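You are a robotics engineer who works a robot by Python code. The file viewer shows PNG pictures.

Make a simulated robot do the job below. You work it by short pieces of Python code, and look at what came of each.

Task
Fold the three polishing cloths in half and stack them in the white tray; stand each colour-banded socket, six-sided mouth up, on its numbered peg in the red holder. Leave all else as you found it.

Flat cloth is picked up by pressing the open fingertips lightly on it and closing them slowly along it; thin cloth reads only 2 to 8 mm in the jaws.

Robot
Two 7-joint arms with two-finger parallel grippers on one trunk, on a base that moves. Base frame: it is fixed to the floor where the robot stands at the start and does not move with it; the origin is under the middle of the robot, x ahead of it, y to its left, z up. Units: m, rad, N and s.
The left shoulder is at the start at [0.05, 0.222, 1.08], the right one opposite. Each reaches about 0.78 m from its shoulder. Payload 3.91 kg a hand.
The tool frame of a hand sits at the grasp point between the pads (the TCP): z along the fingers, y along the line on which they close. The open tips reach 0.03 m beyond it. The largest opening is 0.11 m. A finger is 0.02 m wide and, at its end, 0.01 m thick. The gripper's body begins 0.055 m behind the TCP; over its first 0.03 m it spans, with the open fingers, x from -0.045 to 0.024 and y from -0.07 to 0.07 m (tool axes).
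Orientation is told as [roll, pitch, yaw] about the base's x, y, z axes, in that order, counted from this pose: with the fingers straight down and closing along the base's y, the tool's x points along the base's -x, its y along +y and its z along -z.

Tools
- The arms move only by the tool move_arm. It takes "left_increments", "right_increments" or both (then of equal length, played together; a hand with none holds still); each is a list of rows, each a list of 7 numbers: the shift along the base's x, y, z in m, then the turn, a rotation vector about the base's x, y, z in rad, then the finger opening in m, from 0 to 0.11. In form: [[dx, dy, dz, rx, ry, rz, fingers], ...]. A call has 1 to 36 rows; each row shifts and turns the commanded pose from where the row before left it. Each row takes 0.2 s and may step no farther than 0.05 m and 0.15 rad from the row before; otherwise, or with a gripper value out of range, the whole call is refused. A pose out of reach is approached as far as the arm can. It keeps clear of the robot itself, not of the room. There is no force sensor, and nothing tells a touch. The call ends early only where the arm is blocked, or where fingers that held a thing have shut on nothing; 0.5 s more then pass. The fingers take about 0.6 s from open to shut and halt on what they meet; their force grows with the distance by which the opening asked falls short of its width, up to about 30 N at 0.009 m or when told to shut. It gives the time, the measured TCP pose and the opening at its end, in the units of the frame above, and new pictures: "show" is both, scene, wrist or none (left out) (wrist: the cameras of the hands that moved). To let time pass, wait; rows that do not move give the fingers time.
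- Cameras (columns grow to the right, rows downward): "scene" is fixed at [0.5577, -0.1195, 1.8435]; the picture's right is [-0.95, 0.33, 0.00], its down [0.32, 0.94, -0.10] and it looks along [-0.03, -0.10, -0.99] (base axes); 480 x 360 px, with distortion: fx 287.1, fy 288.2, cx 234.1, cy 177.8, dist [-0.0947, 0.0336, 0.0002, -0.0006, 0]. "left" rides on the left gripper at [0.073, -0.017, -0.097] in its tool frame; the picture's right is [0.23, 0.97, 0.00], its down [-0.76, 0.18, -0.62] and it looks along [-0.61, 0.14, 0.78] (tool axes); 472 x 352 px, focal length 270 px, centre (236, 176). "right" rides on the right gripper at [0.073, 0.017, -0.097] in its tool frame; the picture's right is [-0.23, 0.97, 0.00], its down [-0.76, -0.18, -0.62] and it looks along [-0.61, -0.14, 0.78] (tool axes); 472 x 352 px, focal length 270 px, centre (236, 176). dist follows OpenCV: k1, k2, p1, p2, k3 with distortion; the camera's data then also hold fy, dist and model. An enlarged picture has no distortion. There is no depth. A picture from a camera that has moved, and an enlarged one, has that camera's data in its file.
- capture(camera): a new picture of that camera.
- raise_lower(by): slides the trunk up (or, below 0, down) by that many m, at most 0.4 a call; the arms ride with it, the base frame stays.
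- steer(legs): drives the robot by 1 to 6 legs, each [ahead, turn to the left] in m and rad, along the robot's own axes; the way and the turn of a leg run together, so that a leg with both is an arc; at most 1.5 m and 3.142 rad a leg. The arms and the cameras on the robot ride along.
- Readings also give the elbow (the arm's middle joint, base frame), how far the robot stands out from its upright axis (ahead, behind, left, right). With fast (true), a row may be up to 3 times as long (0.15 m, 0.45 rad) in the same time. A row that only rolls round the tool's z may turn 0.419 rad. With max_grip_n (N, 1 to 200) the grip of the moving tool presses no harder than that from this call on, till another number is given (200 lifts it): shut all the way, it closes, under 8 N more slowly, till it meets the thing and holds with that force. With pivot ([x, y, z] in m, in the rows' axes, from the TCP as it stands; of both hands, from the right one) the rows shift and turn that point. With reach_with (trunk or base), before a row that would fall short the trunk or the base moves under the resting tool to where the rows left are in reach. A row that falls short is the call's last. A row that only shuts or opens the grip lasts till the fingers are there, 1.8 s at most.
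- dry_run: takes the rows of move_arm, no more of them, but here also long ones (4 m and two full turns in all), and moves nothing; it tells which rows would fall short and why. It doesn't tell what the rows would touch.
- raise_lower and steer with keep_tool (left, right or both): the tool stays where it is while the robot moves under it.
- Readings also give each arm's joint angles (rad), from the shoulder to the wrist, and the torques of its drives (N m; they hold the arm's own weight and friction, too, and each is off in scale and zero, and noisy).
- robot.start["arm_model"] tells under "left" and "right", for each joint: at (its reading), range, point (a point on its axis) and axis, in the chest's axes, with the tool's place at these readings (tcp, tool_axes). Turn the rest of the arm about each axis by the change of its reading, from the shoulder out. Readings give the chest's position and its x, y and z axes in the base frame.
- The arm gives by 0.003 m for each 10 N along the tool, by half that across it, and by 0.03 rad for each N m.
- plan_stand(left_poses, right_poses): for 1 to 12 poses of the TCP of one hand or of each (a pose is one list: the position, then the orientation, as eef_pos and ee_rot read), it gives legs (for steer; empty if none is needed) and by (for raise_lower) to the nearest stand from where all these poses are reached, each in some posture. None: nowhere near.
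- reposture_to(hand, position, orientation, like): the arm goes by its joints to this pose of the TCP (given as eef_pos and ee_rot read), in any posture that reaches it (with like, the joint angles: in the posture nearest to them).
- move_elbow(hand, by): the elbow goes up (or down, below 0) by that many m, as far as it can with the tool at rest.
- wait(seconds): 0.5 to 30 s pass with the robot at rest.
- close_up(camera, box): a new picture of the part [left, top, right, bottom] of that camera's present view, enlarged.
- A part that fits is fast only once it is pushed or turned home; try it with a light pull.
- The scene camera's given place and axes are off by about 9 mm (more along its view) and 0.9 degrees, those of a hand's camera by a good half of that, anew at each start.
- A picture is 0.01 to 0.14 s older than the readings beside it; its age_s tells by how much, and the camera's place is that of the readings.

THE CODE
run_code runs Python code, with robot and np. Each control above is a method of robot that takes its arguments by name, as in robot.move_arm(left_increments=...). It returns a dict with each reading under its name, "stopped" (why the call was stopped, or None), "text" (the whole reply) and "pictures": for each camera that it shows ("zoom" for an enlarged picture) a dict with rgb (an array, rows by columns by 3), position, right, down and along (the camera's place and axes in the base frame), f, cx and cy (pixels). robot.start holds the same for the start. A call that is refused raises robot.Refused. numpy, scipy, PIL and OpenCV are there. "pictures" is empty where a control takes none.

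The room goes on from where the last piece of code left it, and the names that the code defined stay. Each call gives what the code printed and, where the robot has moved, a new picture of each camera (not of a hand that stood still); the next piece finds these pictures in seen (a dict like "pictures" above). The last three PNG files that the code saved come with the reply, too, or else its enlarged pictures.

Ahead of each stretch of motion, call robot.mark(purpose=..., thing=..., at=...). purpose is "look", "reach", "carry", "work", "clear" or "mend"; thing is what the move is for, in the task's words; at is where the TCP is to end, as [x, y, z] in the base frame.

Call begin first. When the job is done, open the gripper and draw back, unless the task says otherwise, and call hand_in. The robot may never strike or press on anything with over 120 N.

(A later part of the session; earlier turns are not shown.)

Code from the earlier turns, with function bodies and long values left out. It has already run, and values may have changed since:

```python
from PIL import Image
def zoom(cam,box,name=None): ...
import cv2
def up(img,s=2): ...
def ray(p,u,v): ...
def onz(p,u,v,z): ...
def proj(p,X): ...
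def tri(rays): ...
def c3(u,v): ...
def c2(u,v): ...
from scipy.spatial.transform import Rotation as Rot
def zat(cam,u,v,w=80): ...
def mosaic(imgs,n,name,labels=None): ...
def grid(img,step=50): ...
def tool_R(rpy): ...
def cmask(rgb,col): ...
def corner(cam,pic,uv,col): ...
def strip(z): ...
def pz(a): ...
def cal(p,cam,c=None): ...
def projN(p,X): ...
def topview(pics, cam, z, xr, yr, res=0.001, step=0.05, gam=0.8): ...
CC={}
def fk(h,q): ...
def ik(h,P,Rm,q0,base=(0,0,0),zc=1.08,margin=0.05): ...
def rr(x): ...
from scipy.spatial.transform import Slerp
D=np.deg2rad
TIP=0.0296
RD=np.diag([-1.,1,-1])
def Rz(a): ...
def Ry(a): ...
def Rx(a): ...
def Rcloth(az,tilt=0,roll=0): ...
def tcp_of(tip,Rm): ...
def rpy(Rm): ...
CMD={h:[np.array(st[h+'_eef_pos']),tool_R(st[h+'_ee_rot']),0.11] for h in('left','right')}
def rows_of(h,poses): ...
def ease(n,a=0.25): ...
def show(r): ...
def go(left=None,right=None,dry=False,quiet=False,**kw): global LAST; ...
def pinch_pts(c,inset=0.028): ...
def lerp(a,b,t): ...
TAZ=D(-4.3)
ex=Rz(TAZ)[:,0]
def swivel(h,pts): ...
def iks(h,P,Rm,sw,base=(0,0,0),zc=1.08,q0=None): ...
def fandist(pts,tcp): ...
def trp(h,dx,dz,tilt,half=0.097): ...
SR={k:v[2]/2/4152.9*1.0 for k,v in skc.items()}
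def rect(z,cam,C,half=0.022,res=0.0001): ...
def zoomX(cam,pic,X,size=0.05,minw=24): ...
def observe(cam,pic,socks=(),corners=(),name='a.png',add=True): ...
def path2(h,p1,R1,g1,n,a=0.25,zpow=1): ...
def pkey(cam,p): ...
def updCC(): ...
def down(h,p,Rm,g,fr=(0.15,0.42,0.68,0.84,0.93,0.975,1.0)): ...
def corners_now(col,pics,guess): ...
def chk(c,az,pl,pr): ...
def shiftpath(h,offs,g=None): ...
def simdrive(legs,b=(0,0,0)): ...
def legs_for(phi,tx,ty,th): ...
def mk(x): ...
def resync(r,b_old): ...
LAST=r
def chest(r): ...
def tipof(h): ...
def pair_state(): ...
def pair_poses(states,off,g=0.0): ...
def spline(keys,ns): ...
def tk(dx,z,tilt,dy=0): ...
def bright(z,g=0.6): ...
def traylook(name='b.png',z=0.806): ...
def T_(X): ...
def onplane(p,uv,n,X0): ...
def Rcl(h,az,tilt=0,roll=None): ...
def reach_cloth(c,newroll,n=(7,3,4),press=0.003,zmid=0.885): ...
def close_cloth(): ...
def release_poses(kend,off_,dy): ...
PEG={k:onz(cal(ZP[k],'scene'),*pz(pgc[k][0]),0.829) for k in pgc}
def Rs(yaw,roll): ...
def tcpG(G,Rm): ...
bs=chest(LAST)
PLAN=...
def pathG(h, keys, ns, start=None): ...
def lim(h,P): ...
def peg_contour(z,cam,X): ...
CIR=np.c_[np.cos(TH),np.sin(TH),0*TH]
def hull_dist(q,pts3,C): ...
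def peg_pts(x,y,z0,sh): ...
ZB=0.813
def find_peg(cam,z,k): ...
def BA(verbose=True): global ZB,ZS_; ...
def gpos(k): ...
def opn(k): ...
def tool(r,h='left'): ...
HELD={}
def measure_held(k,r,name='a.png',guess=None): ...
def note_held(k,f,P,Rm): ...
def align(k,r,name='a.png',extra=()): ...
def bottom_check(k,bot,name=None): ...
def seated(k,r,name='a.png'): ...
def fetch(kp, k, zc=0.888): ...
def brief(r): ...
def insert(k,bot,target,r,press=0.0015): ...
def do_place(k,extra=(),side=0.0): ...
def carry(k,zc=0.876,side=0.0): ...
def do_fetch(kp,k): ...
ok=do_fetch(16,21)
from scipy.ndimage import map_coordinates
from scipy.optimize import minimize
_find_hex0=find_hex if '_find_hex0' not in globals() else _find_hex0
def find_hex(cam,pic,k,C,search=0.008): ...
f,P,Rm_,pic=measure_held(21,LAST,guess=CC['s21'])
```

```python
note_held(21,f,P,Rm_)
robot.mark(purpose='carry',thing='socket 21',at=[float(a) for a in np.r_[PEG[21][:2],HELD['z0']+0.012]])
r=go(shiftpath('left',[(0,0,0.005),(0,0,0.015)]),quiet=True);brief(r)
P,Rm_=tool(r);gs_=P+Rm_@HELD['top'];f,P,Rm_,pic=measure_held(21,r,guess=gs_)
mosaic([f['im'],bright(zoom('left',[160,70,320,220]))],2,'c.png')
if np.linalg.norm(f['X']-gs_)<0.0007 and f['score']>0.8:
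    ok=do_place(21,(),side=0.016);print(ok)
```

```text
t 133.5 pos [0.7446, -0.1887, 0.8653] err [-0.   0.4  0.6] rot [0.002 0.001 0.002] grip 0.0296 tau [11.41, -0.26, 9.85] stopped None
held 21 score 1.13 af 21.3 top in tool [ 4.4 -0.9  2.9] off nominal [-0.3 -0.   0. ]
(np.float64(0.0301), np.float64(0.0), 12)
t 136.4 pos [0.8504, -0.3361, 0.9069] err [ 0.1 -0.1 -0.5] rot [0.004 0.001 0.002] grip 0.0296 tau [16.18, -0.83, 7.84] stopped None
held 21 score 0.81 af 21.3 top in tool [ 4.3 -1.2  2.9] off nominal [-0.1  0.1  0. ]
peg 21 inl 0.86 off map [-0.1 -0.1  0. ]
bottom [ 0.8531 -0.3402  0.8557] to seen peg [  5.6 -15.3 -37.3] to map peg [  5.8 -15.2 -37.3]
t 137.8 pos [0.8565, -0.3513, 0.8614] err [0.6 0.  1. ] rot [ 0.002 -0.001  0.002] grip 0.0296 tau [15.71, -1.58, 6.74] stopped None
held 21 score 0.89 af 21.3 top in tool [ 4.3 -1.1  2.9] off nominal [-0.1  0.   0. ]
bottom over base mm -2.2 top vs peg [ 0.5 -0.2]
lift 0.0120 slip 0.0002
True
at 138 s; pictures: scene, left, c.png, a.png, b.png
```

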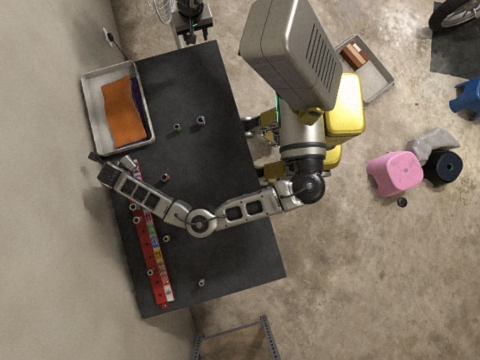

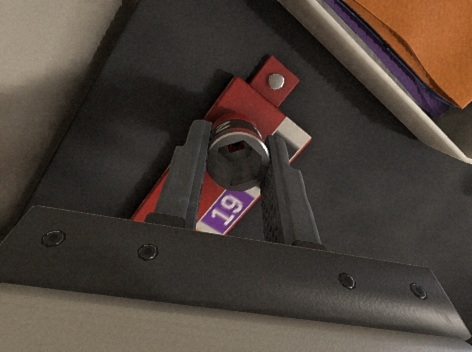

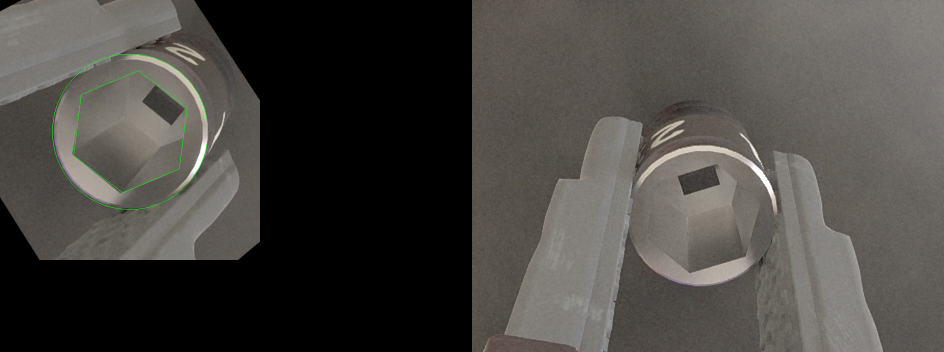

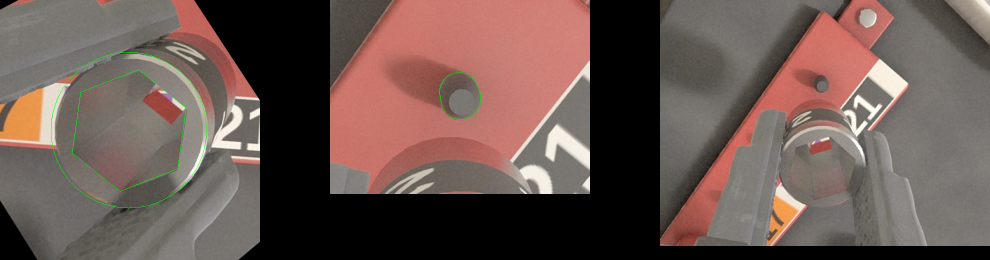

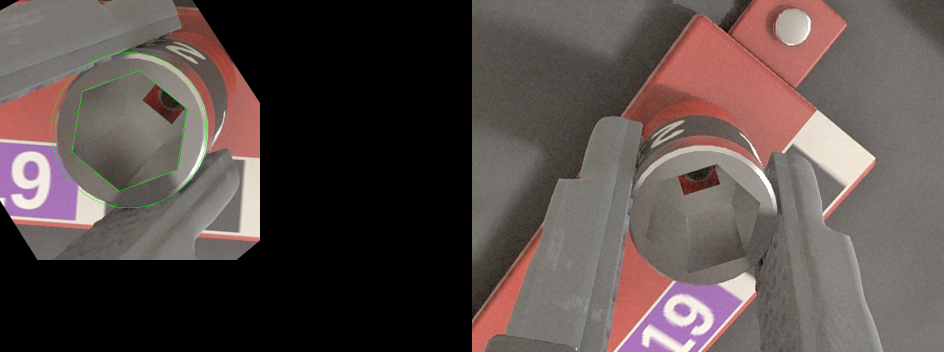

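```python
ok=do_fetch(21,19) and do_place(19,(),side=0.014);print(ok)
```

```text
(np.float64(0.036), np.float64(0.01), 19)
t 143.1 pos [0.546, -0.4237, 0.8497] err [ 0.3 -0.  -0. ] rot [-0.002 -0.002  0.003] grip 0.0275 tau [10.79, -1.7, 8.54] stopped None
held 19 score 0.88 af 19.3 top in tool [ 3.2 -0.7  2.9] off nominal [0.9 0.6 0. ]
False
at 143 s; pictures: scene, left, c.png
```

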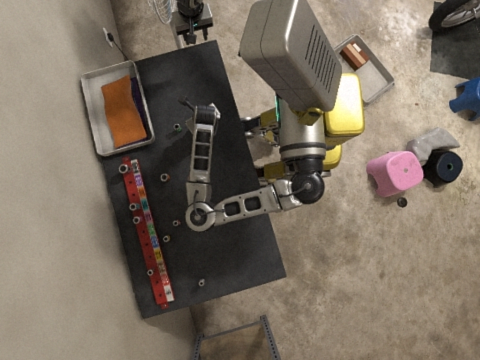

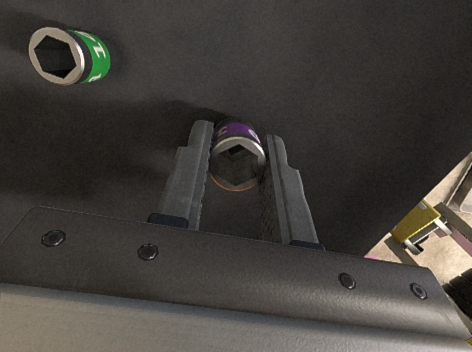

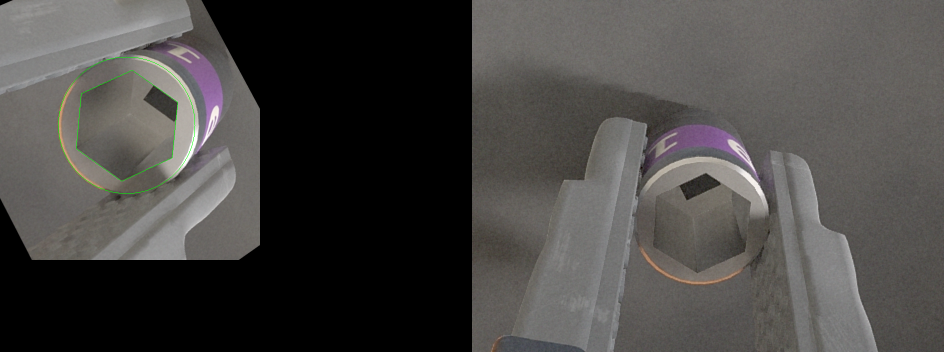

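```python
r=robot.capture(camera='left');print(r['text']);print({k:v for k,v in r.items() if k not in('text','pictures')})
r=robot.wait(seconds=0.5);brief(r);LAST=r
mosaic([bright(zoom('left',[190,105,290,200]))],1,'c.png')
```

```text
taken
{'stopped': None, 'taken': ''}
t 143.6 pos [0.546, -0.4237, 0.8497] err [ 0.3 -0.  -0. ] rot [-0.002 -0.002  0.003] grip 0.0275 tau [11.14, -1.75, 8.34] stopped None
at 144 s; pictures: scene, c.png
```

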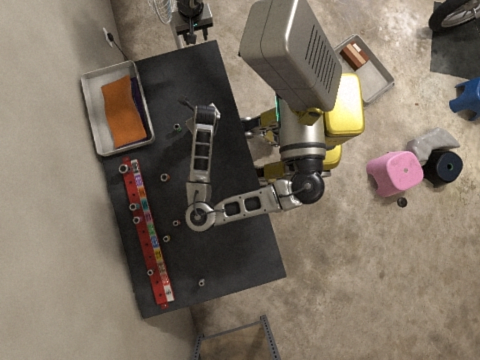

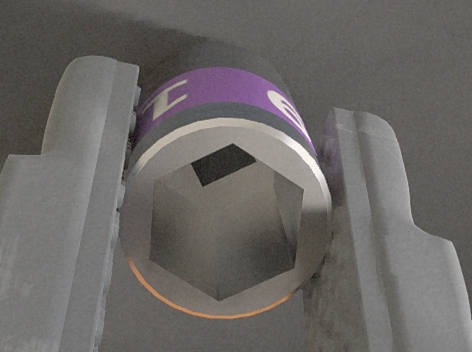

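```python
def lift_check(k):
    robot.mark(purpose='carry',thing='socket %d'%k,at=[float(a) for a in np.r_[PEG[k][:2],HELD['z0']+0.012]])
    r=go(shiftpath('left',[(0,0,0.005),(0,0,0.015)]),quiet=True);brief(r)
    P,Rm_=tool(r);gs_=P+Rm_@HELD['top'];f,P,Rm_,pic=measure_held(k,r,guess=gs_)
    mosaic([f['im'],bright(zoom('left',[160,70,320,220]))],2,'c.png')
    return np.linalg.norm(f['X']-gs_)<0.0007 and f['score']>0.7
ok=lift_check(19);print(ok)
```

```text
t 144.4 pos [0.5459, -0.4233, 0.8644] err [ 0.2  0.4 -0.3] rot [ 0.    -0.002  0.003] grip 0.0275 tau [12.11, -1.92, 9.54] stopped None
held 19 score 0.87 af 19.3 top in tool [ 3.2 -0.8  3. ] off nominal [ 0. -0.  0.]
True
at 144 s; pictures: scene, left, c.png
```

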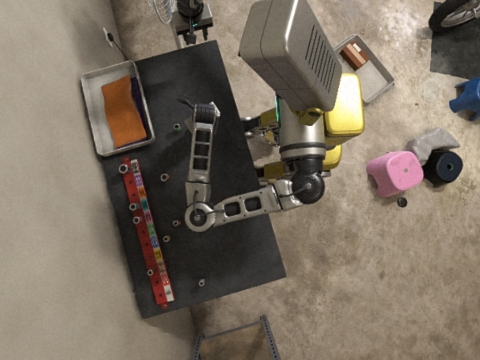

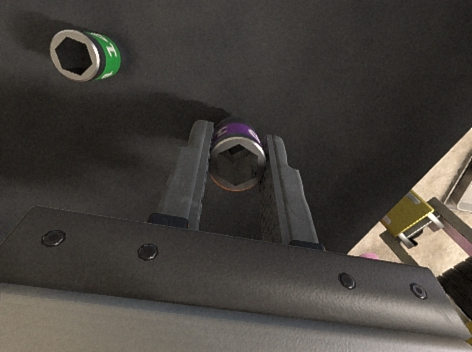

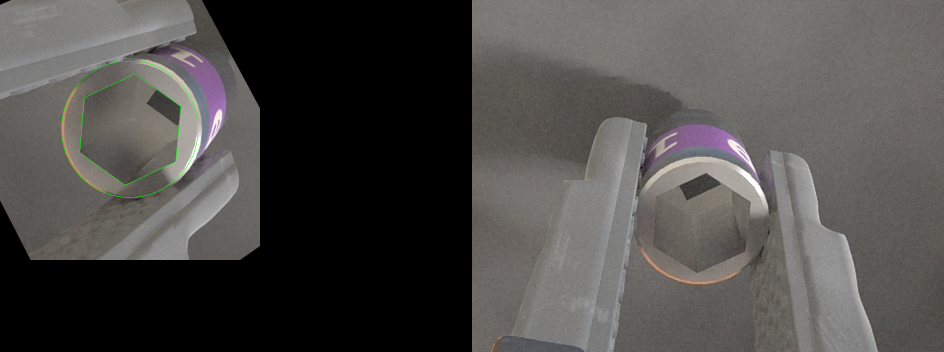

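```python
ok=do_place(19,(),side=0.014);print(ok)
```

```text
(np.float64(0.0315), np.float64(0.0), 18)
t 148.5 pos [0.8579, -0.2927, 0.9076] err [ 1.  -0.1 -0.1] rot [ 0.    -0.002  0.003] grip 0.0275 tau [15.77, -1.16, 7.78] stopped None
held 19 score 0.57 af 19.3 top in tool [ 4.1 -0.7  3.2] off nominal [ 0.2 -1.   0. ]
peg 19 inl 0.80 off map [ 0.1 -0.3  0. ]
bottom [ 0.8599 -0.297   0.8561] to seen peg [  2.6 -12.8 -37.7] to map peg [  2.5 -12.5 -37.7]
no peg seen
False
at 148 s; pictures: scene, left, a.png
```

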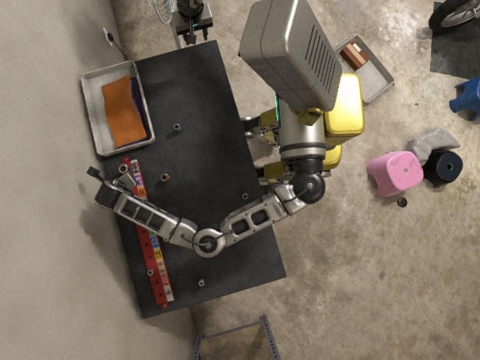

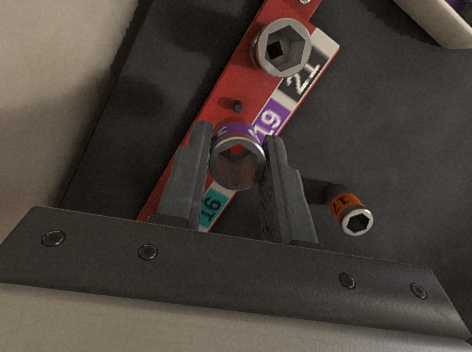

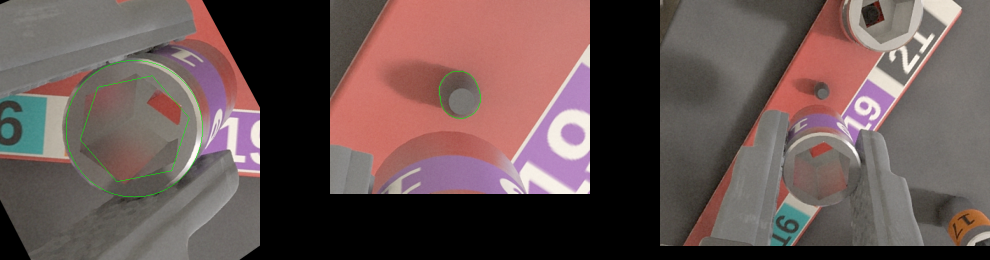

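```python
P,Rm=tool(LAST);bot=P+Rm@HELD['bot'];top=P+Rm@HELD['top']
z=zoom('left',[190,105,290,200]);im=bright(z,.5).copy();q=cal(z,'left')
for c_ in(top-[0,0,0.0008],):
    u,v,_=projN(q,c_+SR[19]*CIR)
    for a,b in zip(u,v): cv2.circle(im,(int(round(a)),int(round(b))),1,(0,255,0),-1)
mosaic([im,bottom_check(19,bot)],2,'a.png')
g=find_peg('left',zoomX('left',seen['left'],PEG[19],0.04),19);print(g['X']-bot,g['inl'])
```

```text
[ 0.0028 -0.0137 -0.0377] 0.7804878048780488
at 148 s; pictures: a.png
```

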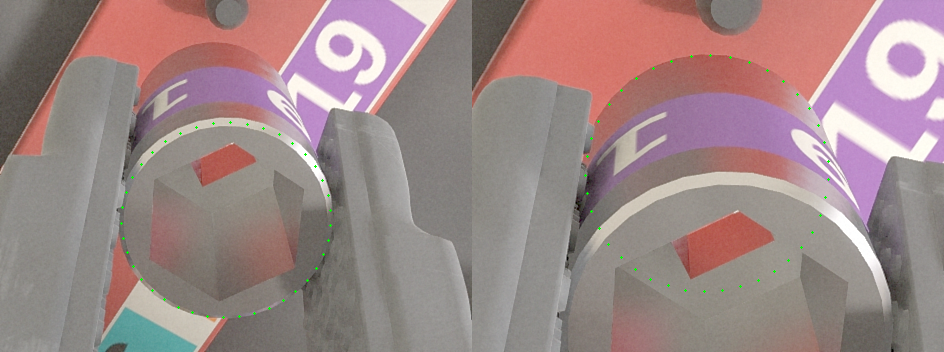

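```python
b_=bot+0.0004*np.r_[Rm[:2,0],0]
r=go(insert(19,b_,g['X'],LAST),quiet=True);brief(r)
print('lift',tool(r)[0][2]-HELD['z0']);Image.fromarray(bright(zoom('left',[190,105,290,200]),.5)).save('b.png')
```

```text
t 150.0 pos [0.8598, -0.306, 0.8616] err [ 0.2 -0.1  1.3] rot [ 0.001 -0.004  0.003] grip 0.0275 tau [14.3, -1.05, 6.57] stopped None
lift 0.011900000000000022
at 150 s; pictures: scene, left, b.png
```

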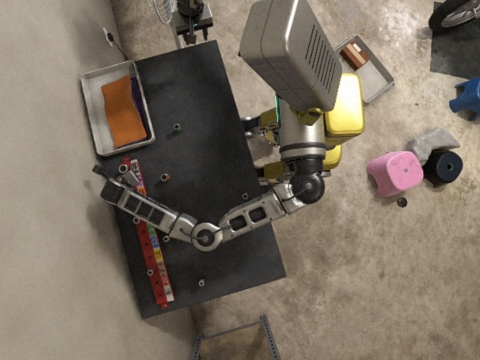

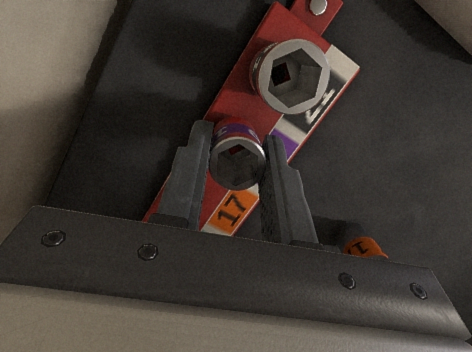

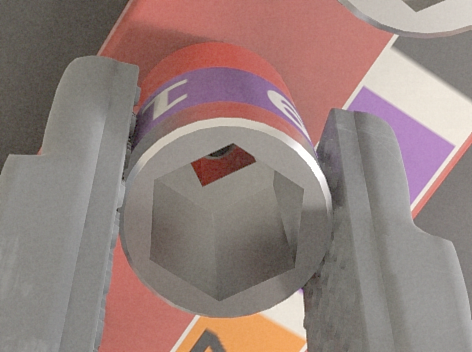

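```python
PLAN[17]=(0,0,0)
def do_fetch(kp,k):
    PL=fetch(kp,k);print(lim('left',PL))
    d=robot.dry_run(left_increments=rows_of('left',PL))
    if 'every row' not in d['text']: print(d['text']);return False
    robot.mark(purpose='clear',thing='socket %d'%kp,at=[float(a) for a in PL[0][0]])
    r=go(PL[:1],quiet=True)
    if r['left_gripper_width']<2*SR[kp]+0.005: print('not open');return False
    robot.mark(purpose='reach',thing='socket %d'%k,at=[float(a) for a in PL[-1][0]])
    r=go(PL[1:],quiet=True);brief(r)
    f,P,Rm,pic=measure_held(k,r,guess=CC['s%d'%k]);note_held(k,f,P,Rm);HELD['z0']=P[2]
    mosaic([f['im'],bright(zoom('left',[160,70,320,220]))],2,'c.png')
    return (not r['stopped']) and f['score']>0.8 and -0.004<r['left_gripper_width']-2*SR[k]<0.001 and np.linalg.norm(f['X']-CC['s%d'%k])<0.003
def do_place(k,extra=(),side=0.0):
    PL,hov=carry(k,side=side);print(lim('left',PL))
    d=robot.dry_run(left_increments=rows_of('left',PL))
    if 'every row' not in d['text']: print(d['text']);return False
    robot.mark(purpose='carry',thing='socket %d'%k,at=[float(a) for a in np.r_[(PEG[k]-PL[-1][1]@HELD['bot'])[:2],HELD['z0']+0.012]])
    r=go(PL,quiet=True);brief(r)
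    if r['stopped'] or abs(r['left_gripper_width']-2*SR[k])>0.004: return False
    bot,res=align(k,r,'a.png',extra)
    P,Rm=tool(r)
    if np.linalg.norm(bot-(P+Rm@HELD['bot']))>0.0007: print('socket seems shifted');return False
    good={j:g for j,g in res.items() if g['inl']>0.72 and np.linalg.norm(g['X']-PEG[j])<0.002}
    if not good: print('no peg seen');return False
    target=good[k]['X'] if k in good else PEG[k]+np.mean([g['X']-PEG[j] for j,g in good.items()],0)
    if np.linalg.norm((target-bot)[:2])>side+0.004: print('offset too large');return False
    r=go(insert(k,bot,target,r),quiet=True);brief(r)
    _,f=seated(k,r,'b.png');lift=tool(r)[0][2]-HELD['z0'];slip=np.linalg.norm(tool(r)[1].T@(f['X']-tool(r)[0])-HELD['top'])
    print('lift %.4f slip %.4f'%(lift,slip));return lift<0.0137 and slip<0.0012 and f['score']>0.6
ok=do_fetch(19,17) and do_place(17);print(ok)
```

```text
(np.float64(0.0213), np.float64(0.066), 15)
t 154.1 pos [0.736, -0.278, 0.8502] err [ 0.3  0.2 -0.1] rot [-0.002  0.002  0.001] grip 0.0245 tau [13.38, -0.95, 8.23] stopped None
held 17 score 0.90 af 17.4 top in tool [ 0.7 -0.7  2.5] off nominal [ 1.  -0.5  0. ]
(np.float64(0.0309), np.float64(0.0), 11)
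clock: 156.2
left_eef_pos: [0.8481, -0.2652, 0.9264]
left_ee_rot: [0.005, 0.002, 1.497]
left_gripper_width: 0.0
left_joint angles: [1.573, 0.424, -1.431, 0.96, -1.644, 1.689, -0.808]
left_joint torques: [15.21, -0.82, 6.25, 1.51, -0.2, -0.11, 0.0]
left_elbow: [0.642, -0.066, 1.085]
right_eef_pos: [0.4709, -0.6484, 0.9996]
right_ee_rot: [0.004, -0.005, -1.646]
right_gripper_width: 0.049
right_joint angles: [2.147, 1.225, -1.817, 2.152, -1.253, 1.716, -0.873]
right_joint torques: [7.84, -4.05, 5.09, -1.93, 0.04, 0.01, -0.09]
right_elbow: [0.229, -0.798, 1.142]
left joints allow a turn about the tool's z of: [2.094, -3.84]
trunk travel left (down, up): [-0.323, 0.159]
robot x, y, heading: [0.2282, -0.2787, -0.304]
stands out: [0.65, 0.29, 0.39, 0.56]
chest position: [0.2306, -0.2796, 1.0809]
chest axes: [[0.9547, -0.2977, 0.0], [0.2977, 0.9547, 0.0001], [0.0, -0.0001, 1.0]]
stopped in row 9 (left hand): the held thing left the tool; the commanded pose is now the measured one
t 156.2 pos [0.8481, -0.2652, 0.9264] err [-17.   -2.2  18.2] rot [-0.002  0.005  0.001] grip 0.0 tau [15.21, -0.82, 6.25] stopped stopped in row 9 (left hand): the held thing left the tool; the commanded pose is now the measured one
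False
at 157 s; pictures: scene, left, c.png
```

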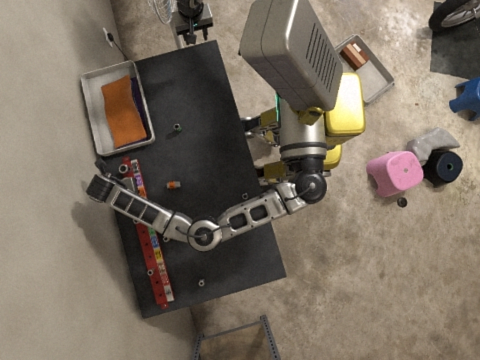

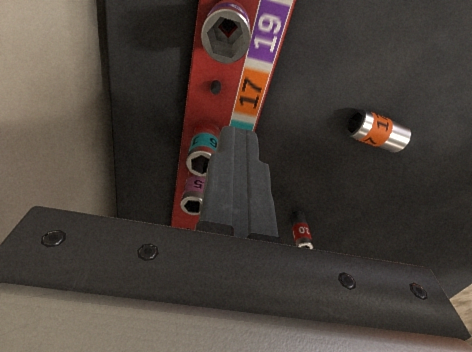

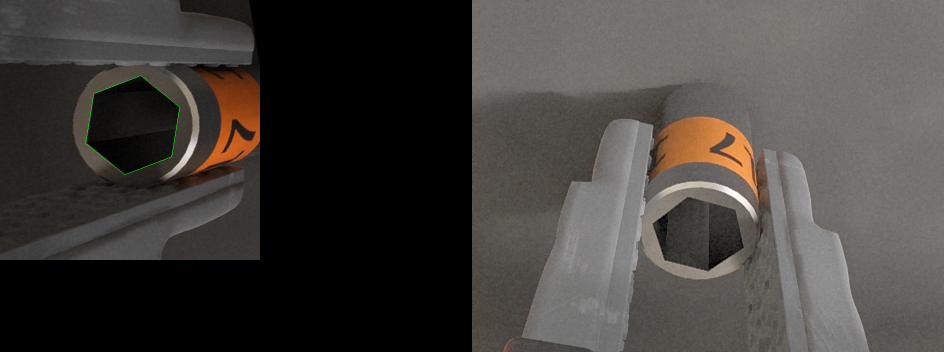

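```python
CMD['left']=[np.array(LAST['left_eef_pos']),tool_R(LAST['left_ee_rot']),0.0]
za=zoom('left',[338,95,426,165]);zb2=zoom('scene',[160,175,186,195]);zc=zoom('left',[165,0,330,230]);zd=zoom('scene',[110,110,230,300])
mosaic([grid(bright(za,.6)),grid(bright(zb2,.6)),bright(zc,.6),bright(zd,.6)],2,'a.png')
Image.fromarray(np.hstack([topview([zb2],'scene',0.8128,(0.68,0.78),(-0.30,-0.20),res=0.0002,step=0.01,gam=0.6),topview([za],'left',0.8128,(0.68,0.78),(-0.30,-0.20),res=0.0002,step=0.01,gam=0.6)])).save('b.png')
```

```text
at 157 s; pictures: a.png, b.png
```

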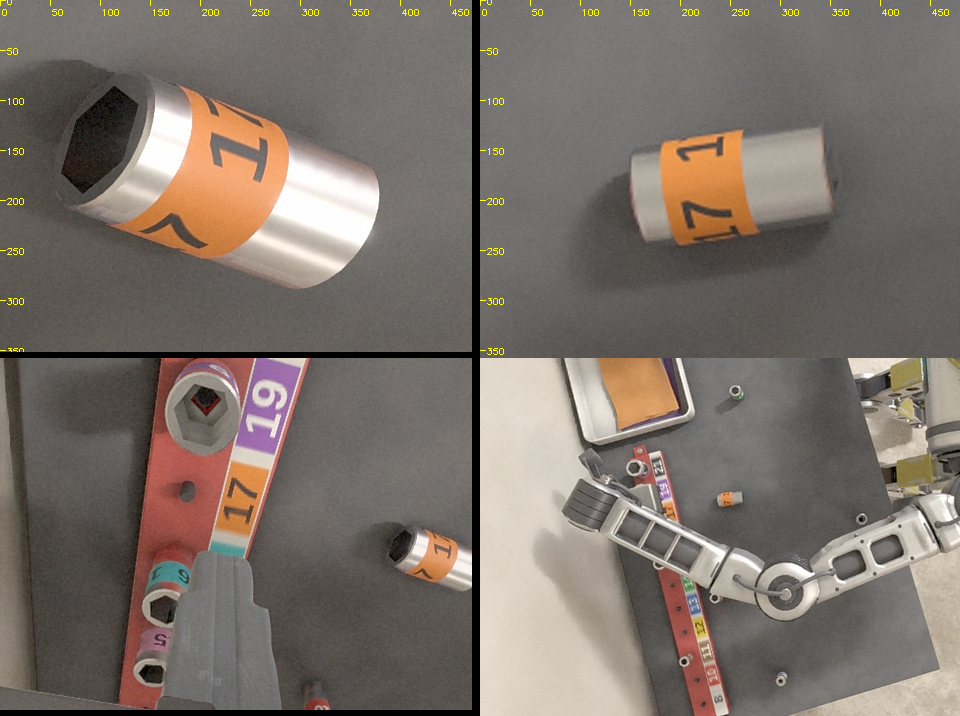

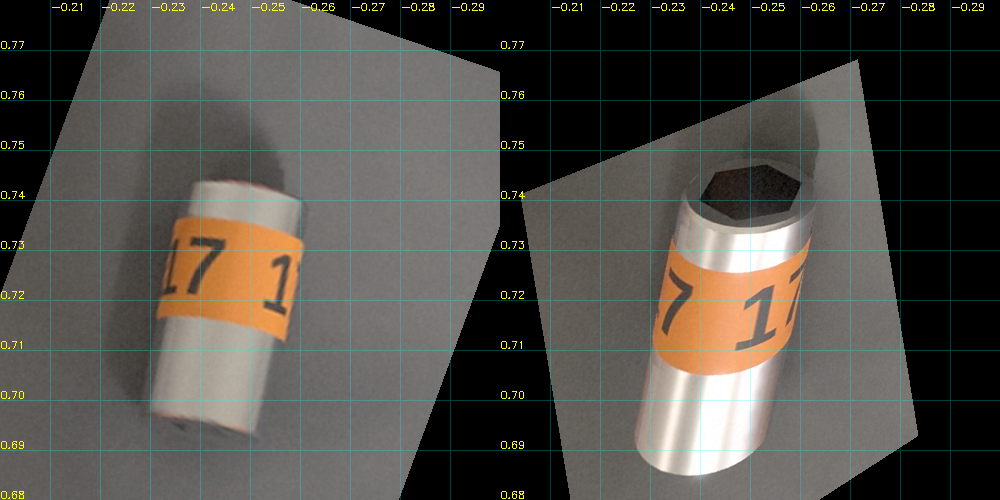

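```python
CMD['left']=[np.array(LAST['left_eef_pos']),tool_R(LAST['left_ee_rot']),0.0]
def Rq(az_,tilt): return Rz(az_)@Ry(-D(tilt))@Rz(np.pi)@RD
a17=D(-10.7);ax=Rz(a17)[:,0];H17=np.array([0.7413,-0.2499,0.8128]);G17=H17-0.020*ax;S17=0.008
def tcpS(G,Rm): return np.array(G,float)-(TIP-S17)*Rm[:,2]
BT=-22
Rg=Rq(a17,BT)
for nm,G,Rm in(('pick',G17,Rg),('mid',G17+[0.02,0,0.035],Rq(a17,25)),('hover',np.r_[PEG[17][:2],0.875],Rq(TAZ,BT+90)),('seat',np.r_[PEG[17][:2],0.84],Rq(TAZ,BT+90))):
    for sw in(0,20):
        q,e,pts,s_=iks('left',tcpS(G,Rm),Rm,D(sw),bs);print(nm,sw,np.round(q,2),'e %.3f'%e,'elbow',np.round(pts[3],2),'wrist',np.round(pts[5],2))
p0,R0_,_=CMD['left']
Rmid=Slerp([0,1],Rot.from_matrix([R0_,Rg]))(0.72).as_matrix()
PLa=pathG('left',[(tcpS(G17+[0.042,-0.006,0.082],Rmid),Rmid,0.04),(tcpS(G17-0.045*Rg[:,2],Rg),Rg,0.044)],[9,4])
print(lim('left',PLa))
PLb=pathG('left',[(tcpS(G17,Rg),Rg,0.044)],[4],start=PLa[-1])
Gs=[G17+[0,0,0.012],G17+[0.02,-0.004,0.04],np.r_[(PEG[17]-0.06*ex)[:2],0.868],np.r_[PEG[17][:2],0.875],np.r_[PEG[17][:2],0.84]]
Rs_=[Rq(a17,BT+3),Rq(D(-8),22),Rq(TAZ,BT+88),Rq(TAZ,BT+90),Rq(TAZ,BT+90)]
PLc=pathG('left',[(tcpS(G,Rm),Rm,0.0) for G,Rm in zip(Gs,Rs_)],[1,5,6,3,1],start=PLb[-1])
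d=robot.dry_run(left_increments=rows_of('left',PLa+PLb+PLc));print(len(PLa),len(PLb),len(PLc),d['text'])
for p,Rm,g in PLa: print(np.round(p+TIP*Rm[:,2],3),'cam end',np.round(p+Rm@[0.1,0,-0.11],3))
```

```text
pick 0 [ 1.43  0.56 -1.58  1.28 -1.37  1.71  0.85] e 0.000 elbow [ 0.64 -0.03  1.04] wrist [ 0.8  -0.26  1.01]
pick 20 [ 1.67  0.51 -1.99  1.28 -1.1   1.51  0.78] e 0.000 elbow [ 0.64 -0.04  1.1 ] wrist [ 0.8  -0.26  1.01]
mid 0 [ 1.47  0.85 -1.6   2.02 -2.1   1.4   1.34] e 0.000 elbow [0.61 0.05 1.06] wrist [ 0.65 -0.23  1.04]
mid 20 [ 1.88  0.77 -2.09  2.02 -1.96  1.13  1.48] e 0.000 elbow [0.61 0.04 1.14] wrist [ 0.65 -0.23  1.04]
hover 0 [ 1.84  0.53 -2.36  1.84 -2.84  1.22  2.18] e 0.001 elbow [ 0.63 -0.03  1.14] wrist [ 0.67 -0.25  0.96]
hover 20 [ 1.84  0.52 -2.37  1.84 -2.84  1.21  2.2 ] e 0.001 elbow [ 0.63 -0.03  1.14] wrist [ 0.67 -0.25  0.95]
seat 0 [ 1.85  0.38 -2.55  1.78 -2.84  1.18  2.4 ] e 0.002 elbow [ 0.64 -0.07  1.14] wrist [ 0.67 -0.25  0.92]
seat 20 [ 1.85  0.38 -2.55  1.78 -2.84  1.18  2.4 ] e 0.002 elbow [ 0.64 -0.07  1.14] wrist [ 0.67 -0.25  0.92]
(np.float64(0.0159), np.float64(0.159), 13)
13 4 16 every row is in reach
[ 0.846 -0.265  0.897] cam end [ 0.842 -0.365  1.036]
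[ 0.84  -0.264  0.896] cam end [ 0.845 -0.366  1.034]
[ 0.831 -0.262  0.896] cam end [ 0.849 -0.367  1.03 ]
[ 0.82  -0.26   0.895] cam end [ 0.855 -0.365  1.026]
[ 0.807 -0.258  0.894] cam end [ 0.861 -0.361  1.02 ]
[ 0.794 -0.256  0.892] cam end [ 0.867 -0.354  1.013]
[ 0.782 -0.254  0.891] cam end [ 0.871 -0.344  1.006]
[ 0.771 -0.252  0.889] cam end [ 0.875 -0.333  0.999]
[ 0.762 -0.251  0.887] cam end [ 0.877 -0.321  0.993]
[ 0.753 -0.25   0.88 ] cam end [ 0.879 -0.309  0.981]
[ 0.745 -0.25   0.866] cam end [ 0.879 -0.294  0.963]
[ 0.738 -0.249  0.853] cam end [ 0.878 -0.281  0.946]
[ 0.735 -0.249  0.847] cam end [ 0.878 -0.276  0.939]
at 157 s; pictures: scene
```

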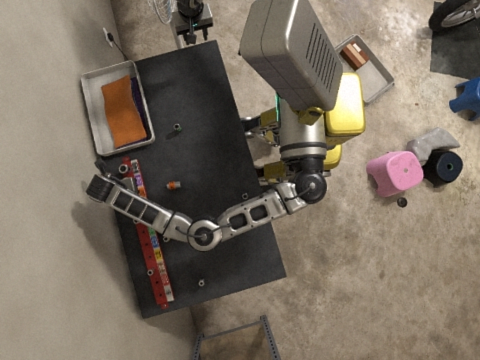

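```python
PL=pathG('left',[(tcpS(G17+[0.042,-0.006,0.082],Rmid),Rmid,0.04),(tcpS(G17-0.04*Rg[:,2],Rg),Rg,0.044),(tcpS(G17,Rg),Rg,0.044)],[11,4,4]);PL+=[(PL[-1][0],Rg,0.0)]
print(lim('left',PL))
robot.mark(purpose='mend',thing='socket 17',at=[float(a) for a in PL[-1][0]])
r=go(PL);
def draw_socket(k,Hc,a_,box=(150,50,330,220),name=None):
    z=zoom('left',list(box));q=cal(z,'left');im=bright(z,.5).copy()
    u1=np.cross(a_,[0.3,0.5,0.8]);u1/=np.linalg.norm(u1);u2=np.cross(a_,u1)
    for t,col in((0.0008,(0,255,0)),(0.0472,(0,255,255))):
        u,v,_=projN(q,Hc-t*a_+(SR[k]+0.0002)*(CIR[:,:1]*u1+CIR[:,1:2]*u2))
        for x,y in zip(u,v): cv2.circle(im,(int(round(x)),int(round(y))),1,col,-1)
    if name: Image.fromarray(up(im)).save(name)
    return z
draw_socket(17,H17,ax,name='a.png');
```

```text
(np.float64(0.0157), np.float64(0.138), 20)
left pos [0.7297, -0.2477, 0.8323] err mm [ 0.1 -0.  -0.5] rot err [-0.003  0.006 -0.002] grip 0.0231 elbow [0.636, -0.027, 1.052]
   q [1.463, 0.553, -1.641, 1.271, -1.333, 1.684, 0.833] tau [13.98, -1.34, 7.49, 0.86, 0.24, 0.21, 0.0]
right pos [0.4709, -0.6484, 0.9996] err mm [ 0.9  1.6 -0.4] rot err [-0.003 -0.004 -0.   ] grip 0.049 elbow [0.229, -0.798, 1.142]
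   q [2.143, 1.225, -1.815, 2.152, -1.253, 1.714, -0.873] tau [7.83, -4.15, 5.03, -1.63, -0.01, 0.01, -0.08]
clock 161.6 stopped None base [0.2282, -0.2787, -0.304] chest [0.2306, -0.2796, 1.0817]
at 162 s; pictures: scene, left, a.png
```

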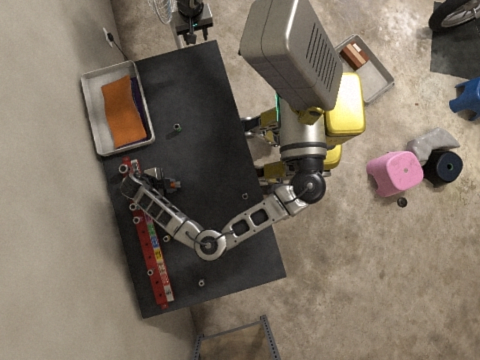

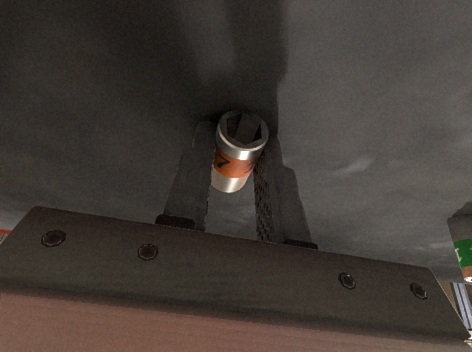

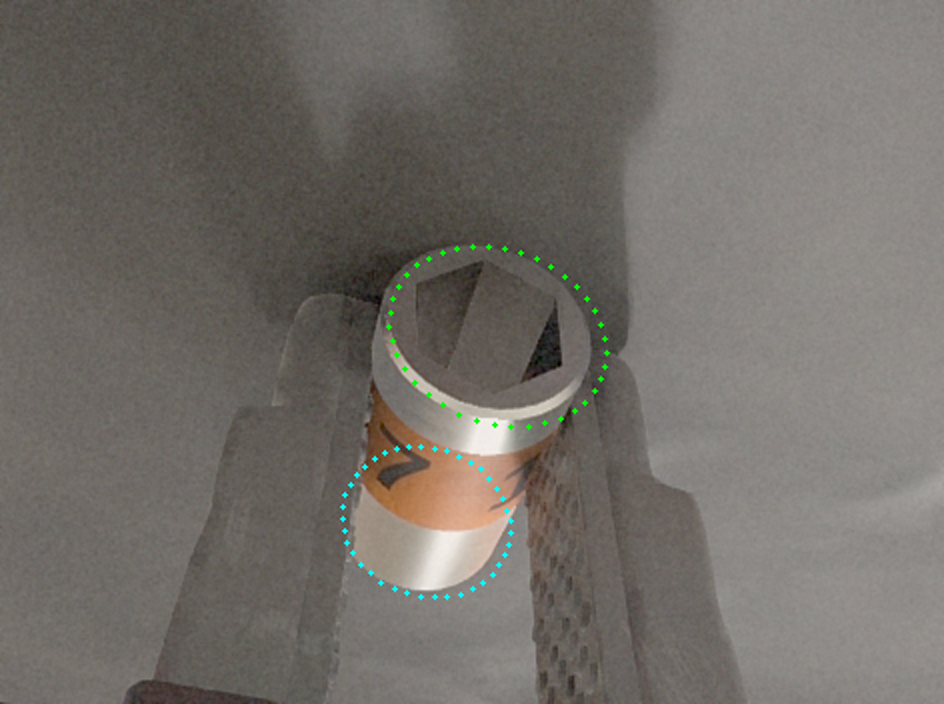

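```python
z=draw_socket(17,H17,ax);P,Rm=tool(LAST)
Hc=onz(cal(z,'left'),(489+.5)/2-.5,(326.5+.5)/2-.5,0.8123);a_=np.cross(Rm[:,1],[0,0,1]);a_*=np.sign(a_@ax)/np.linalg.norm(a_)
print(Hc,a_,'in tool',1000*Rm.T@(Hc-P),Rm.T@a_)
HELD.update(k=17,top=Rm.T@(Hc-P),axis=Rm.T@a_);HELD['bot']=HELD['top']-0.048*HELD['axis']
a2=TAZ-D(7)
def upright(Rm):
    v=Rm@HELD['axis'];w=np.cross(v,[0,0,1]);return Rot.from_rotvec(w/np.linalg.norm(w)*np.arcsin(np.linalg.norm(w))).as_matrix()@Rm
Rf=upright(Rq(a2,BT+90));e2=Rz(a2)[:,0]
hov=np.r_[PEG[17][:2],0.812+0.0128+0.019]-Rf@HELD['bot']
Ra,Rb_,Rc=Rq(a17,BT+4),Rq(D(-10),20),Rq(a2,BT+86)
keys_=[(tcpS(G17+[0,0,0.011],Ra),Ra,0.0),(tcpS(G17+[0.018,-0.003,0.036],Rb_),Rb_,0.0),(hov-0.058*e2+[0,0,-0.006],Rc,0.0),(hov,Rf,0.0)]
PL=pathG('left',keys_,[2,6,7,4]);print(lim('left',PL))
for p,Rm,g in PL: print('bottom',np.round(p+Rm@HELD['bot'],3),'top',np.round(p+Rm@HELD['top'],3),'block',np.round((p+Rm@[-0.045,0,-0.055])[2],3))
d=robot.dry_run(left_increments=rows_of('left',PL+[(hov-[0,0,0.034],Rf,0.0)]));print(d['text'])
```

```text
[ 0.7408 -0.2485  0.8123] [ 0.9822 -0.188  -0.    ] in tool [17.8031 -1.4025 14.3121] [ 0.9253 -0.     -0.3793]
(np.float64(0.0194), np.float64(0.137), 19)
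bottom [ 0.693 -0.239  0.816] top [ 0.741 -0.248  0.818] block 0.905
bottom [ 0.694 -0.239  0.822] top [ 0.741 -0.248  0.825] block 0.911
bottom [ 0.695 -0.24   0.824] top [ 0.742 -0.249  0.831] block 0.914
bottom [ 0.698 -0.24   0.826] top [ 0.744 -0.249  0.838] block 0.916
bottom [ 0.703 -0.241  0.828] top [ 0.747 -0.249  0.845] block 0.916
bottom [ 0.708 -0.242  0.829] top [ 0.749 -0.25   0.851] block 0.914
bottom [ 0.713 -0.243  0.829] top [ 0.752 -0.25   0.857] block 0.91
bottom [ 0.719 -0.244  0.829] top [ 0.754 -0.25   0.862] block 0.905
bottom [ 0.726 -0.245  0.829] top [ 0.757 -0.251  0.866] block 0.899
bottom [ 0.737 -0.246  0.829] top [ 0.763 -0.251  0.869] block 0.891
bottom [ 0.751 -0.247  0.83 ] top [ 0.771 -0.251  0.873] block 0.882
bottom [ 0.765 -0.249  0.831] top [ 0.78  -0.251  0.877] block 0.874
bottom [ 0.78  -0.25   0.833] top [ 0.789 -0.252  0.88 ] block 0.866
bottom [ 0.794 -0.251  0.835] top [ 0.799 -0.252  0.883] block 0.861
bottom [ 0.807 -0.252  0.837] top [ 0.81  -0.252  0.884] block 0.858
bottom [ 0.822 -0.254  0.839] top [ 0.824 -0.254  0.887] block 0.858
bottom [ 0.842 -0.258  0.841] top [ 0.843 -0.258  0.889] block 0.859
bottom [ 0.859 -0.262  0.843] top [ 0.859 -0.262  0.891] block 0.86
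bottom [ 0.866 -0.264  0.844] top [ 0.866 -0.264  0.892] block 0.86
left hand would fall short: row 15, 20 (row 15: joint 3, 5 at its end (1 is at the shoulder); short by 0.005 m and 0.035 rad; another posture of the arm reaches the last pose; with reach_with the robot looks for a place from which the rows are in reach)
at 162 s; pictures: scene, 390_zoom.png
```

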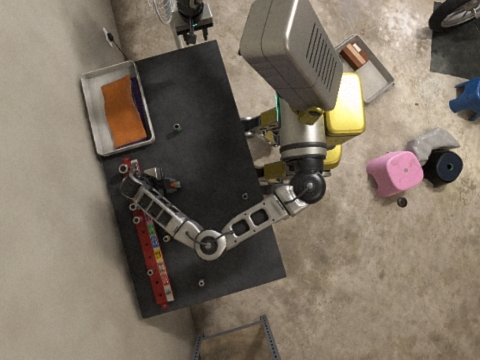

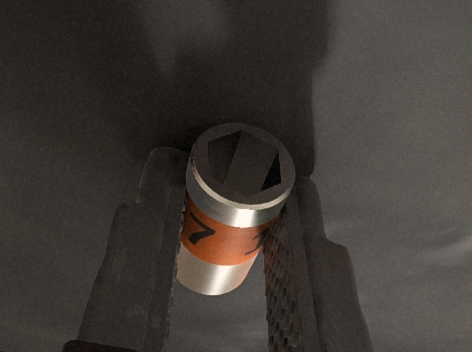

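```python
def finger_clear(Rm,P,g,nb=(16,19)):
    pts=[]
    for sy in(-1,1):
        for zz in np.arange(-0.055,0.0297,0.002):
            th=0.0105 if zz>0.006 else 0.015
            for x in np.linspace(-.01,.01,7): pts.append([x,sy*(g/2+th),zz])
    W=P+np.array(pts)@Rm.T;W=W[W[:,2]<0.862]
    return [round(1000*(np.linalg.norm(W[:,:2]-PEG[j][:2],axis=1).min()-SR[j]-0.0005),1) for j in nb]
for yaw in(-7,-12,-16,-20):
    Rf=upright(Rq(TAZ+D(yaw),BT+90));seat=np.r_[PEG[17][:2],0.812]-Rf@HELD['bot']
    out=[]
    for zc in(1.08,1.03,0.98):
        q,e,pts,s_=iks('left',seat,Rf,D(20),bs,zc=zc);out.append('zc %.2f q3 %.2f q5 %.2f q7 %.2f e %.4f elz %.2f'%(zc,q[2],q[4],q[6],e,pts[3][2]))
    print(yaw,finger_clear(Rf,seat,0.031),out)
```

```text
-7 [np.float64(4.8), np.float64(4.0)] ['zc 1.08 q3 -2.55 q5 -2.84 q7 2.33 e 0.0233 elz 1.15', 'zc 1.03 q3 -2.55 q5 -2.84 q7 2.29 e 0.0077 elz 1.13', 'zc 0.98 q3 -2.09 q5 -2.82 q7 1.82 e 0.0000 elz 1.03']
-12 [np.float64(3.2), np.float64(3.4)] ['zc 1.08 q3 -2.55 q5 -2.84 q7 2.27 e 0.0385 elz 1.16', 'zc 1.03 q3 -2.52 q5 -2.84 q7 2.19 e 0.0220 elz 1.13', 'zc 0.98 q3 -2.19 q5 -2.84 q7 1.84 e 0.0021 elz 1.04']
-16 [np.float64(2.3), np.float64(2.7)] ['zc 1.08 q3 0.02 q5 -2.84 q7 -0.14 e 0.0375 elz 0.80', 'zc 1.03 q3 -1.57 q5 -2.84 q7 1.38 e 0.0264 elz 0.99', 'zc 0.98 q3 -1.85 q5 -2.84 q7 1.56 e 0.0044 elz 0.99']
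-20 [np.float64(1.3), np.float64(2.4)] ['zc 1.08 q3 -0.15 q5 -2.84 q7 0.07 e 0.0211 elz 0.81', 'zc 1.03 q3 -0.75 q5 -2.84 q7 0.81 e 0.0160 elz 0.87', 'zc 0.98 q3 -1.68 q5 -2.84 q7 1.42 e 0.0017 elz 0.96']
at 162 s; pictures: none, as the robot has not moved
```

```python
for yaw in(0,5,10,15):
    Rf=upright(Rq(TAZ+D(yaw),BT+90));seat=np.r_[PEG[17][:2],0.812]-Rf@HELD['bot']
    out=[]
    for zc in(1.08,1.04,1.0):
        q,e,pts,s_=iks('left',seat,Rf,D(25),bs,zc=zc);out.append('zc %.2f q3 %.2f q5 %.2f q7 %.2f e %.4f'%(zc,q[2],q[4],q[6],e))
    print(yaw,finger_clear(Rf,seat,0.031),out)
def plan17(yaw):
    a2=TAZ+D(yaw);Rf=upright(Rq(a2,BT+90));e2=Rz(a2)[:,0]
    hov=np.r_[PEG[17][:2],0.812+0.0128+0.019]-Rf@HELD['bot']
    Ra,Rb_,Rc=Rq(a17,BT+4),Rq(0.6*a17+0.4*a2,18),Rq(a2,BT+81)
    return pathG('left',[(tcpS(G17+[0,0,0.011],Ra),Ra,0.0),(tcpS(G17+[0.018,-0.005,0.036],Rb_),Rb_,0.0),(hov-0.055*e2+[0,0,-0.003],Rc,0.0),(hov,Rf,0.0)],[2,6,7,5]),hov,Rf
for yaw in(3,8,12):
    PL,hov,Rf=plan17(yaw)
    d=robot.dry_run(left_increments=rows_of('left',PL+[(hov-[0,0,z_],Rf,0.0) for z_ in(0.012,0.024,0.035)]));print(yaw,lim('left',PL),d['text'])
```

```text
0 [np.float64(7.7), np.float64(4.0)] ['zc 1.08 q3 -2.54 q5 -2.84 q7 2.39 e 0.0008', 'zc 1.04 q3 -2.31 q5 -2.84 q7 2.13 e 0.0002', 'zc 1.00 q3 -2.17 q5 -2.79 q7 1.97 e 0.0000']
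5 [np.float64(8.4), np.float64(1.6)] ['zc 1.08 q3 -2.31 q5 -2.84 q7 2.21 e 0.0002', 'zc 1.04 q3 -2.16 q5 -2.82 q7 2.05 e 0.0000', 'zc 1.00 q3 -2.15 q5 -2.74 q7 1.99 e 0.0000']
10 [np.float64(7.9), np.float64(-0.4)] ['zc 1.08 q3 -2.17 q5 -2.83 q7 2.13 e 0.0000', 'zc 1.04 q3 -2.15 q5 -2.76 q7 2.08 e 0.0000', 'zc 1.00 q3 -2.13 q5 -2.68 q7 2.02 e 0.0000']
15 [np.float64(7.1), np.float64(-1.7)] ['zc 1.08 q3 -2.15 q5 -2.76 q7 2.15 e 0.0000', 'zc 1.04 q3 -2.13 q5 -2.70 q7 2.10 e 0.0000', 'zc 1.00 q3 -2.11 q5 -2.62 q7 2.04 e 0.0000']
3 (np.float64(0.0144), np.float64(0.123), 20) every row is in reach
8 (np.float64(0.0144), np.float64(0.124), 20) every row is in reach
12 (np.float64(0.0144), np.float64(0.126), 20) every row is in reach
at 162 s; pictures: scene
```

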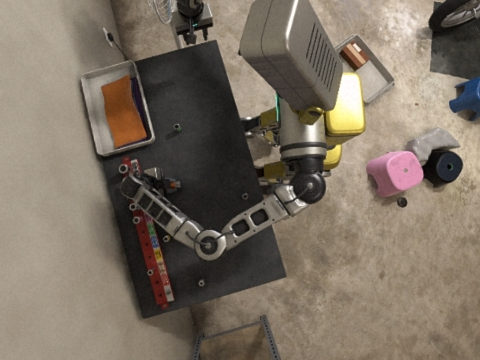

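```python
PL,hov,Rf=plan17(2)
d=robot.dry_run(left_increments=rows_of('left',PL+[(hov-[0,0,z_],Rf,0.0) for z_ in(0.012,0.024,0.035)]));print(d['text'])
if 'every row' in d['text']:
    robot.mark(purpose='mend',thing='socket 17',at=[float(a) for a in hov-[0,0,0.032]])
    r=go(PL)
    if not r['stopped']:
        bot,res=align(17,r,'a.png');P,Rm=tool(r);print('axis',Rm@HELD['axis'])
        draw_socket(17,P+Rm@HELD['top'],Rm@HELD['axis'],box=(170,90,310,230),name='b.png')
```

```text
every row is in reach
left pos [0.8461, -0.2639, 0.8809] err mm [0.4 0.3 0.1] rot err [ 0.003  0.002 -0.002] grip 0.0231 elbow [0.634, -0.018, 1.112]
   q [1.737, 0.571, -2.231, 1.819, -2.859, 1.271, 2.087] tau [13.73, -1.68, 7.57, -1.16, -1.35, 0.46, 0.08]
right pos [0.4711, -0.6484, 1.0] err mm [1.1 1.6 0. ] rot err [-0.005 -0.004 -0.   ] grip 0.049 elbow [0.229, -0.798, 1.142]
   q [2.145, 1.225, -1.813, 2.152, -1.253, 1.716, -0.873] tau [7.24, -3.94, 4.64, -1.26, -0.1, -0.07, -0.04]
clock 166.0 stopped None base [0.2282, -0.2787, -0.304] chest [0.2307, -0.2795, 1.0815]
held 17 score 1.13 af 17.0 top in tool [18.2 -1.7 15.3] off nominal [1.  0.2 0. ]
peg 17 inl 0.25 off map [0.  0.1 0. ]
bottom [ 0.8671 -0.263   0.8439] to seen peg [ -1.3  -0.6 -25.5] to map peg [ -1.4  -0.7 -25.5]
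axis [ 0.0016 -0.0035  1.    ]
at 166 s; pictures: scene, left, a.png, b.png
```

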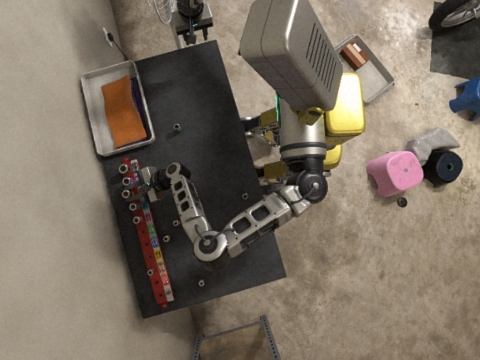

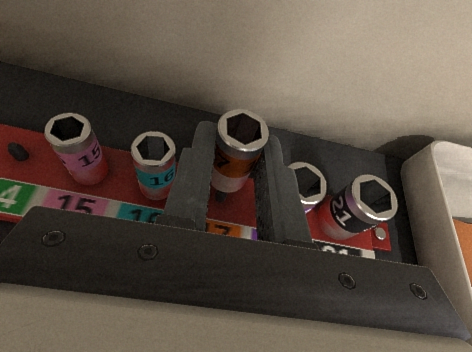

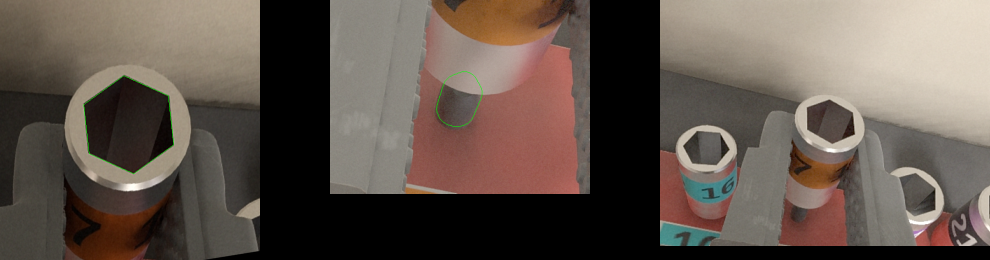

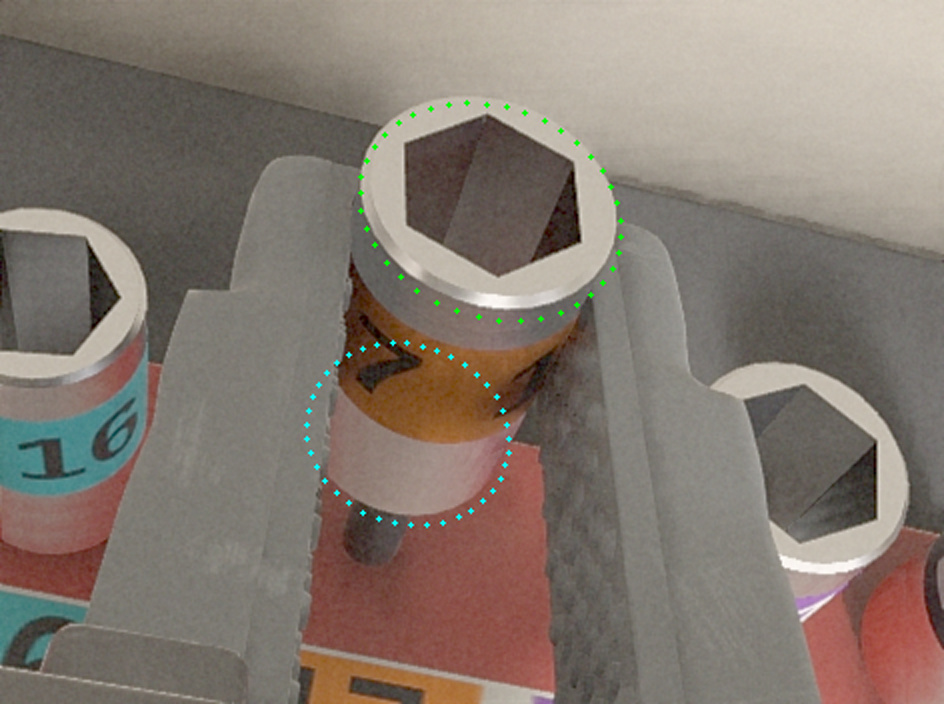

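```python
z=zoom('left',[200,160,262,210]);Image.fromarray(grid(up(bright(z,.5)))).save('a.png');zq=cal(z,'left')
print(proj(zq,P+Rm@HELD['bot'])*2,proj(zq,np.r_[PEG[17][:2],ZB])*2)
pic=robot.capture(camera='left')['pictures']['left']
for j in(15,16,21):
    f=find_hex('left',pic,j,np.r_[PEG[j][:2],ZS_+0.012]);print(j,round(f['score'],2),np.round(1000*(f['X']-PEG[j])[:2],1))
g=find_peg('left',zoomX('left',pic,PEG[14],0.04),14);print(g['inl'],g['X']-PEG[14])
zs_=zoom('scene',[125,183,149,201]);im=bright(zs_,.6).copy()
for X,col in((P+Rm@HELD['top'],(0,255,0)),(P+Rm@HELD['bot'],(0,255,255))):
    u,v,_=projN(cal(zs_,'scene'),X+0.0125*CIR)
    for x,y in zip(u,v): cv2.circle(im,(int(round(x)),int(round(y))),1,col,-1)
Image.fromarray(up(im)).save('b.png')
```

```text
[417.3525 227.8368] [321.9779 513.455 ]
15 1.12 [-0.2  1. ]
16 1.12 [-0.8 -0. ]
21 1.12 [0.1 0.2]
1.0 [-0.0005 -0.0001  0.    ]
at 166 s; pictures: a.png, b.png
```

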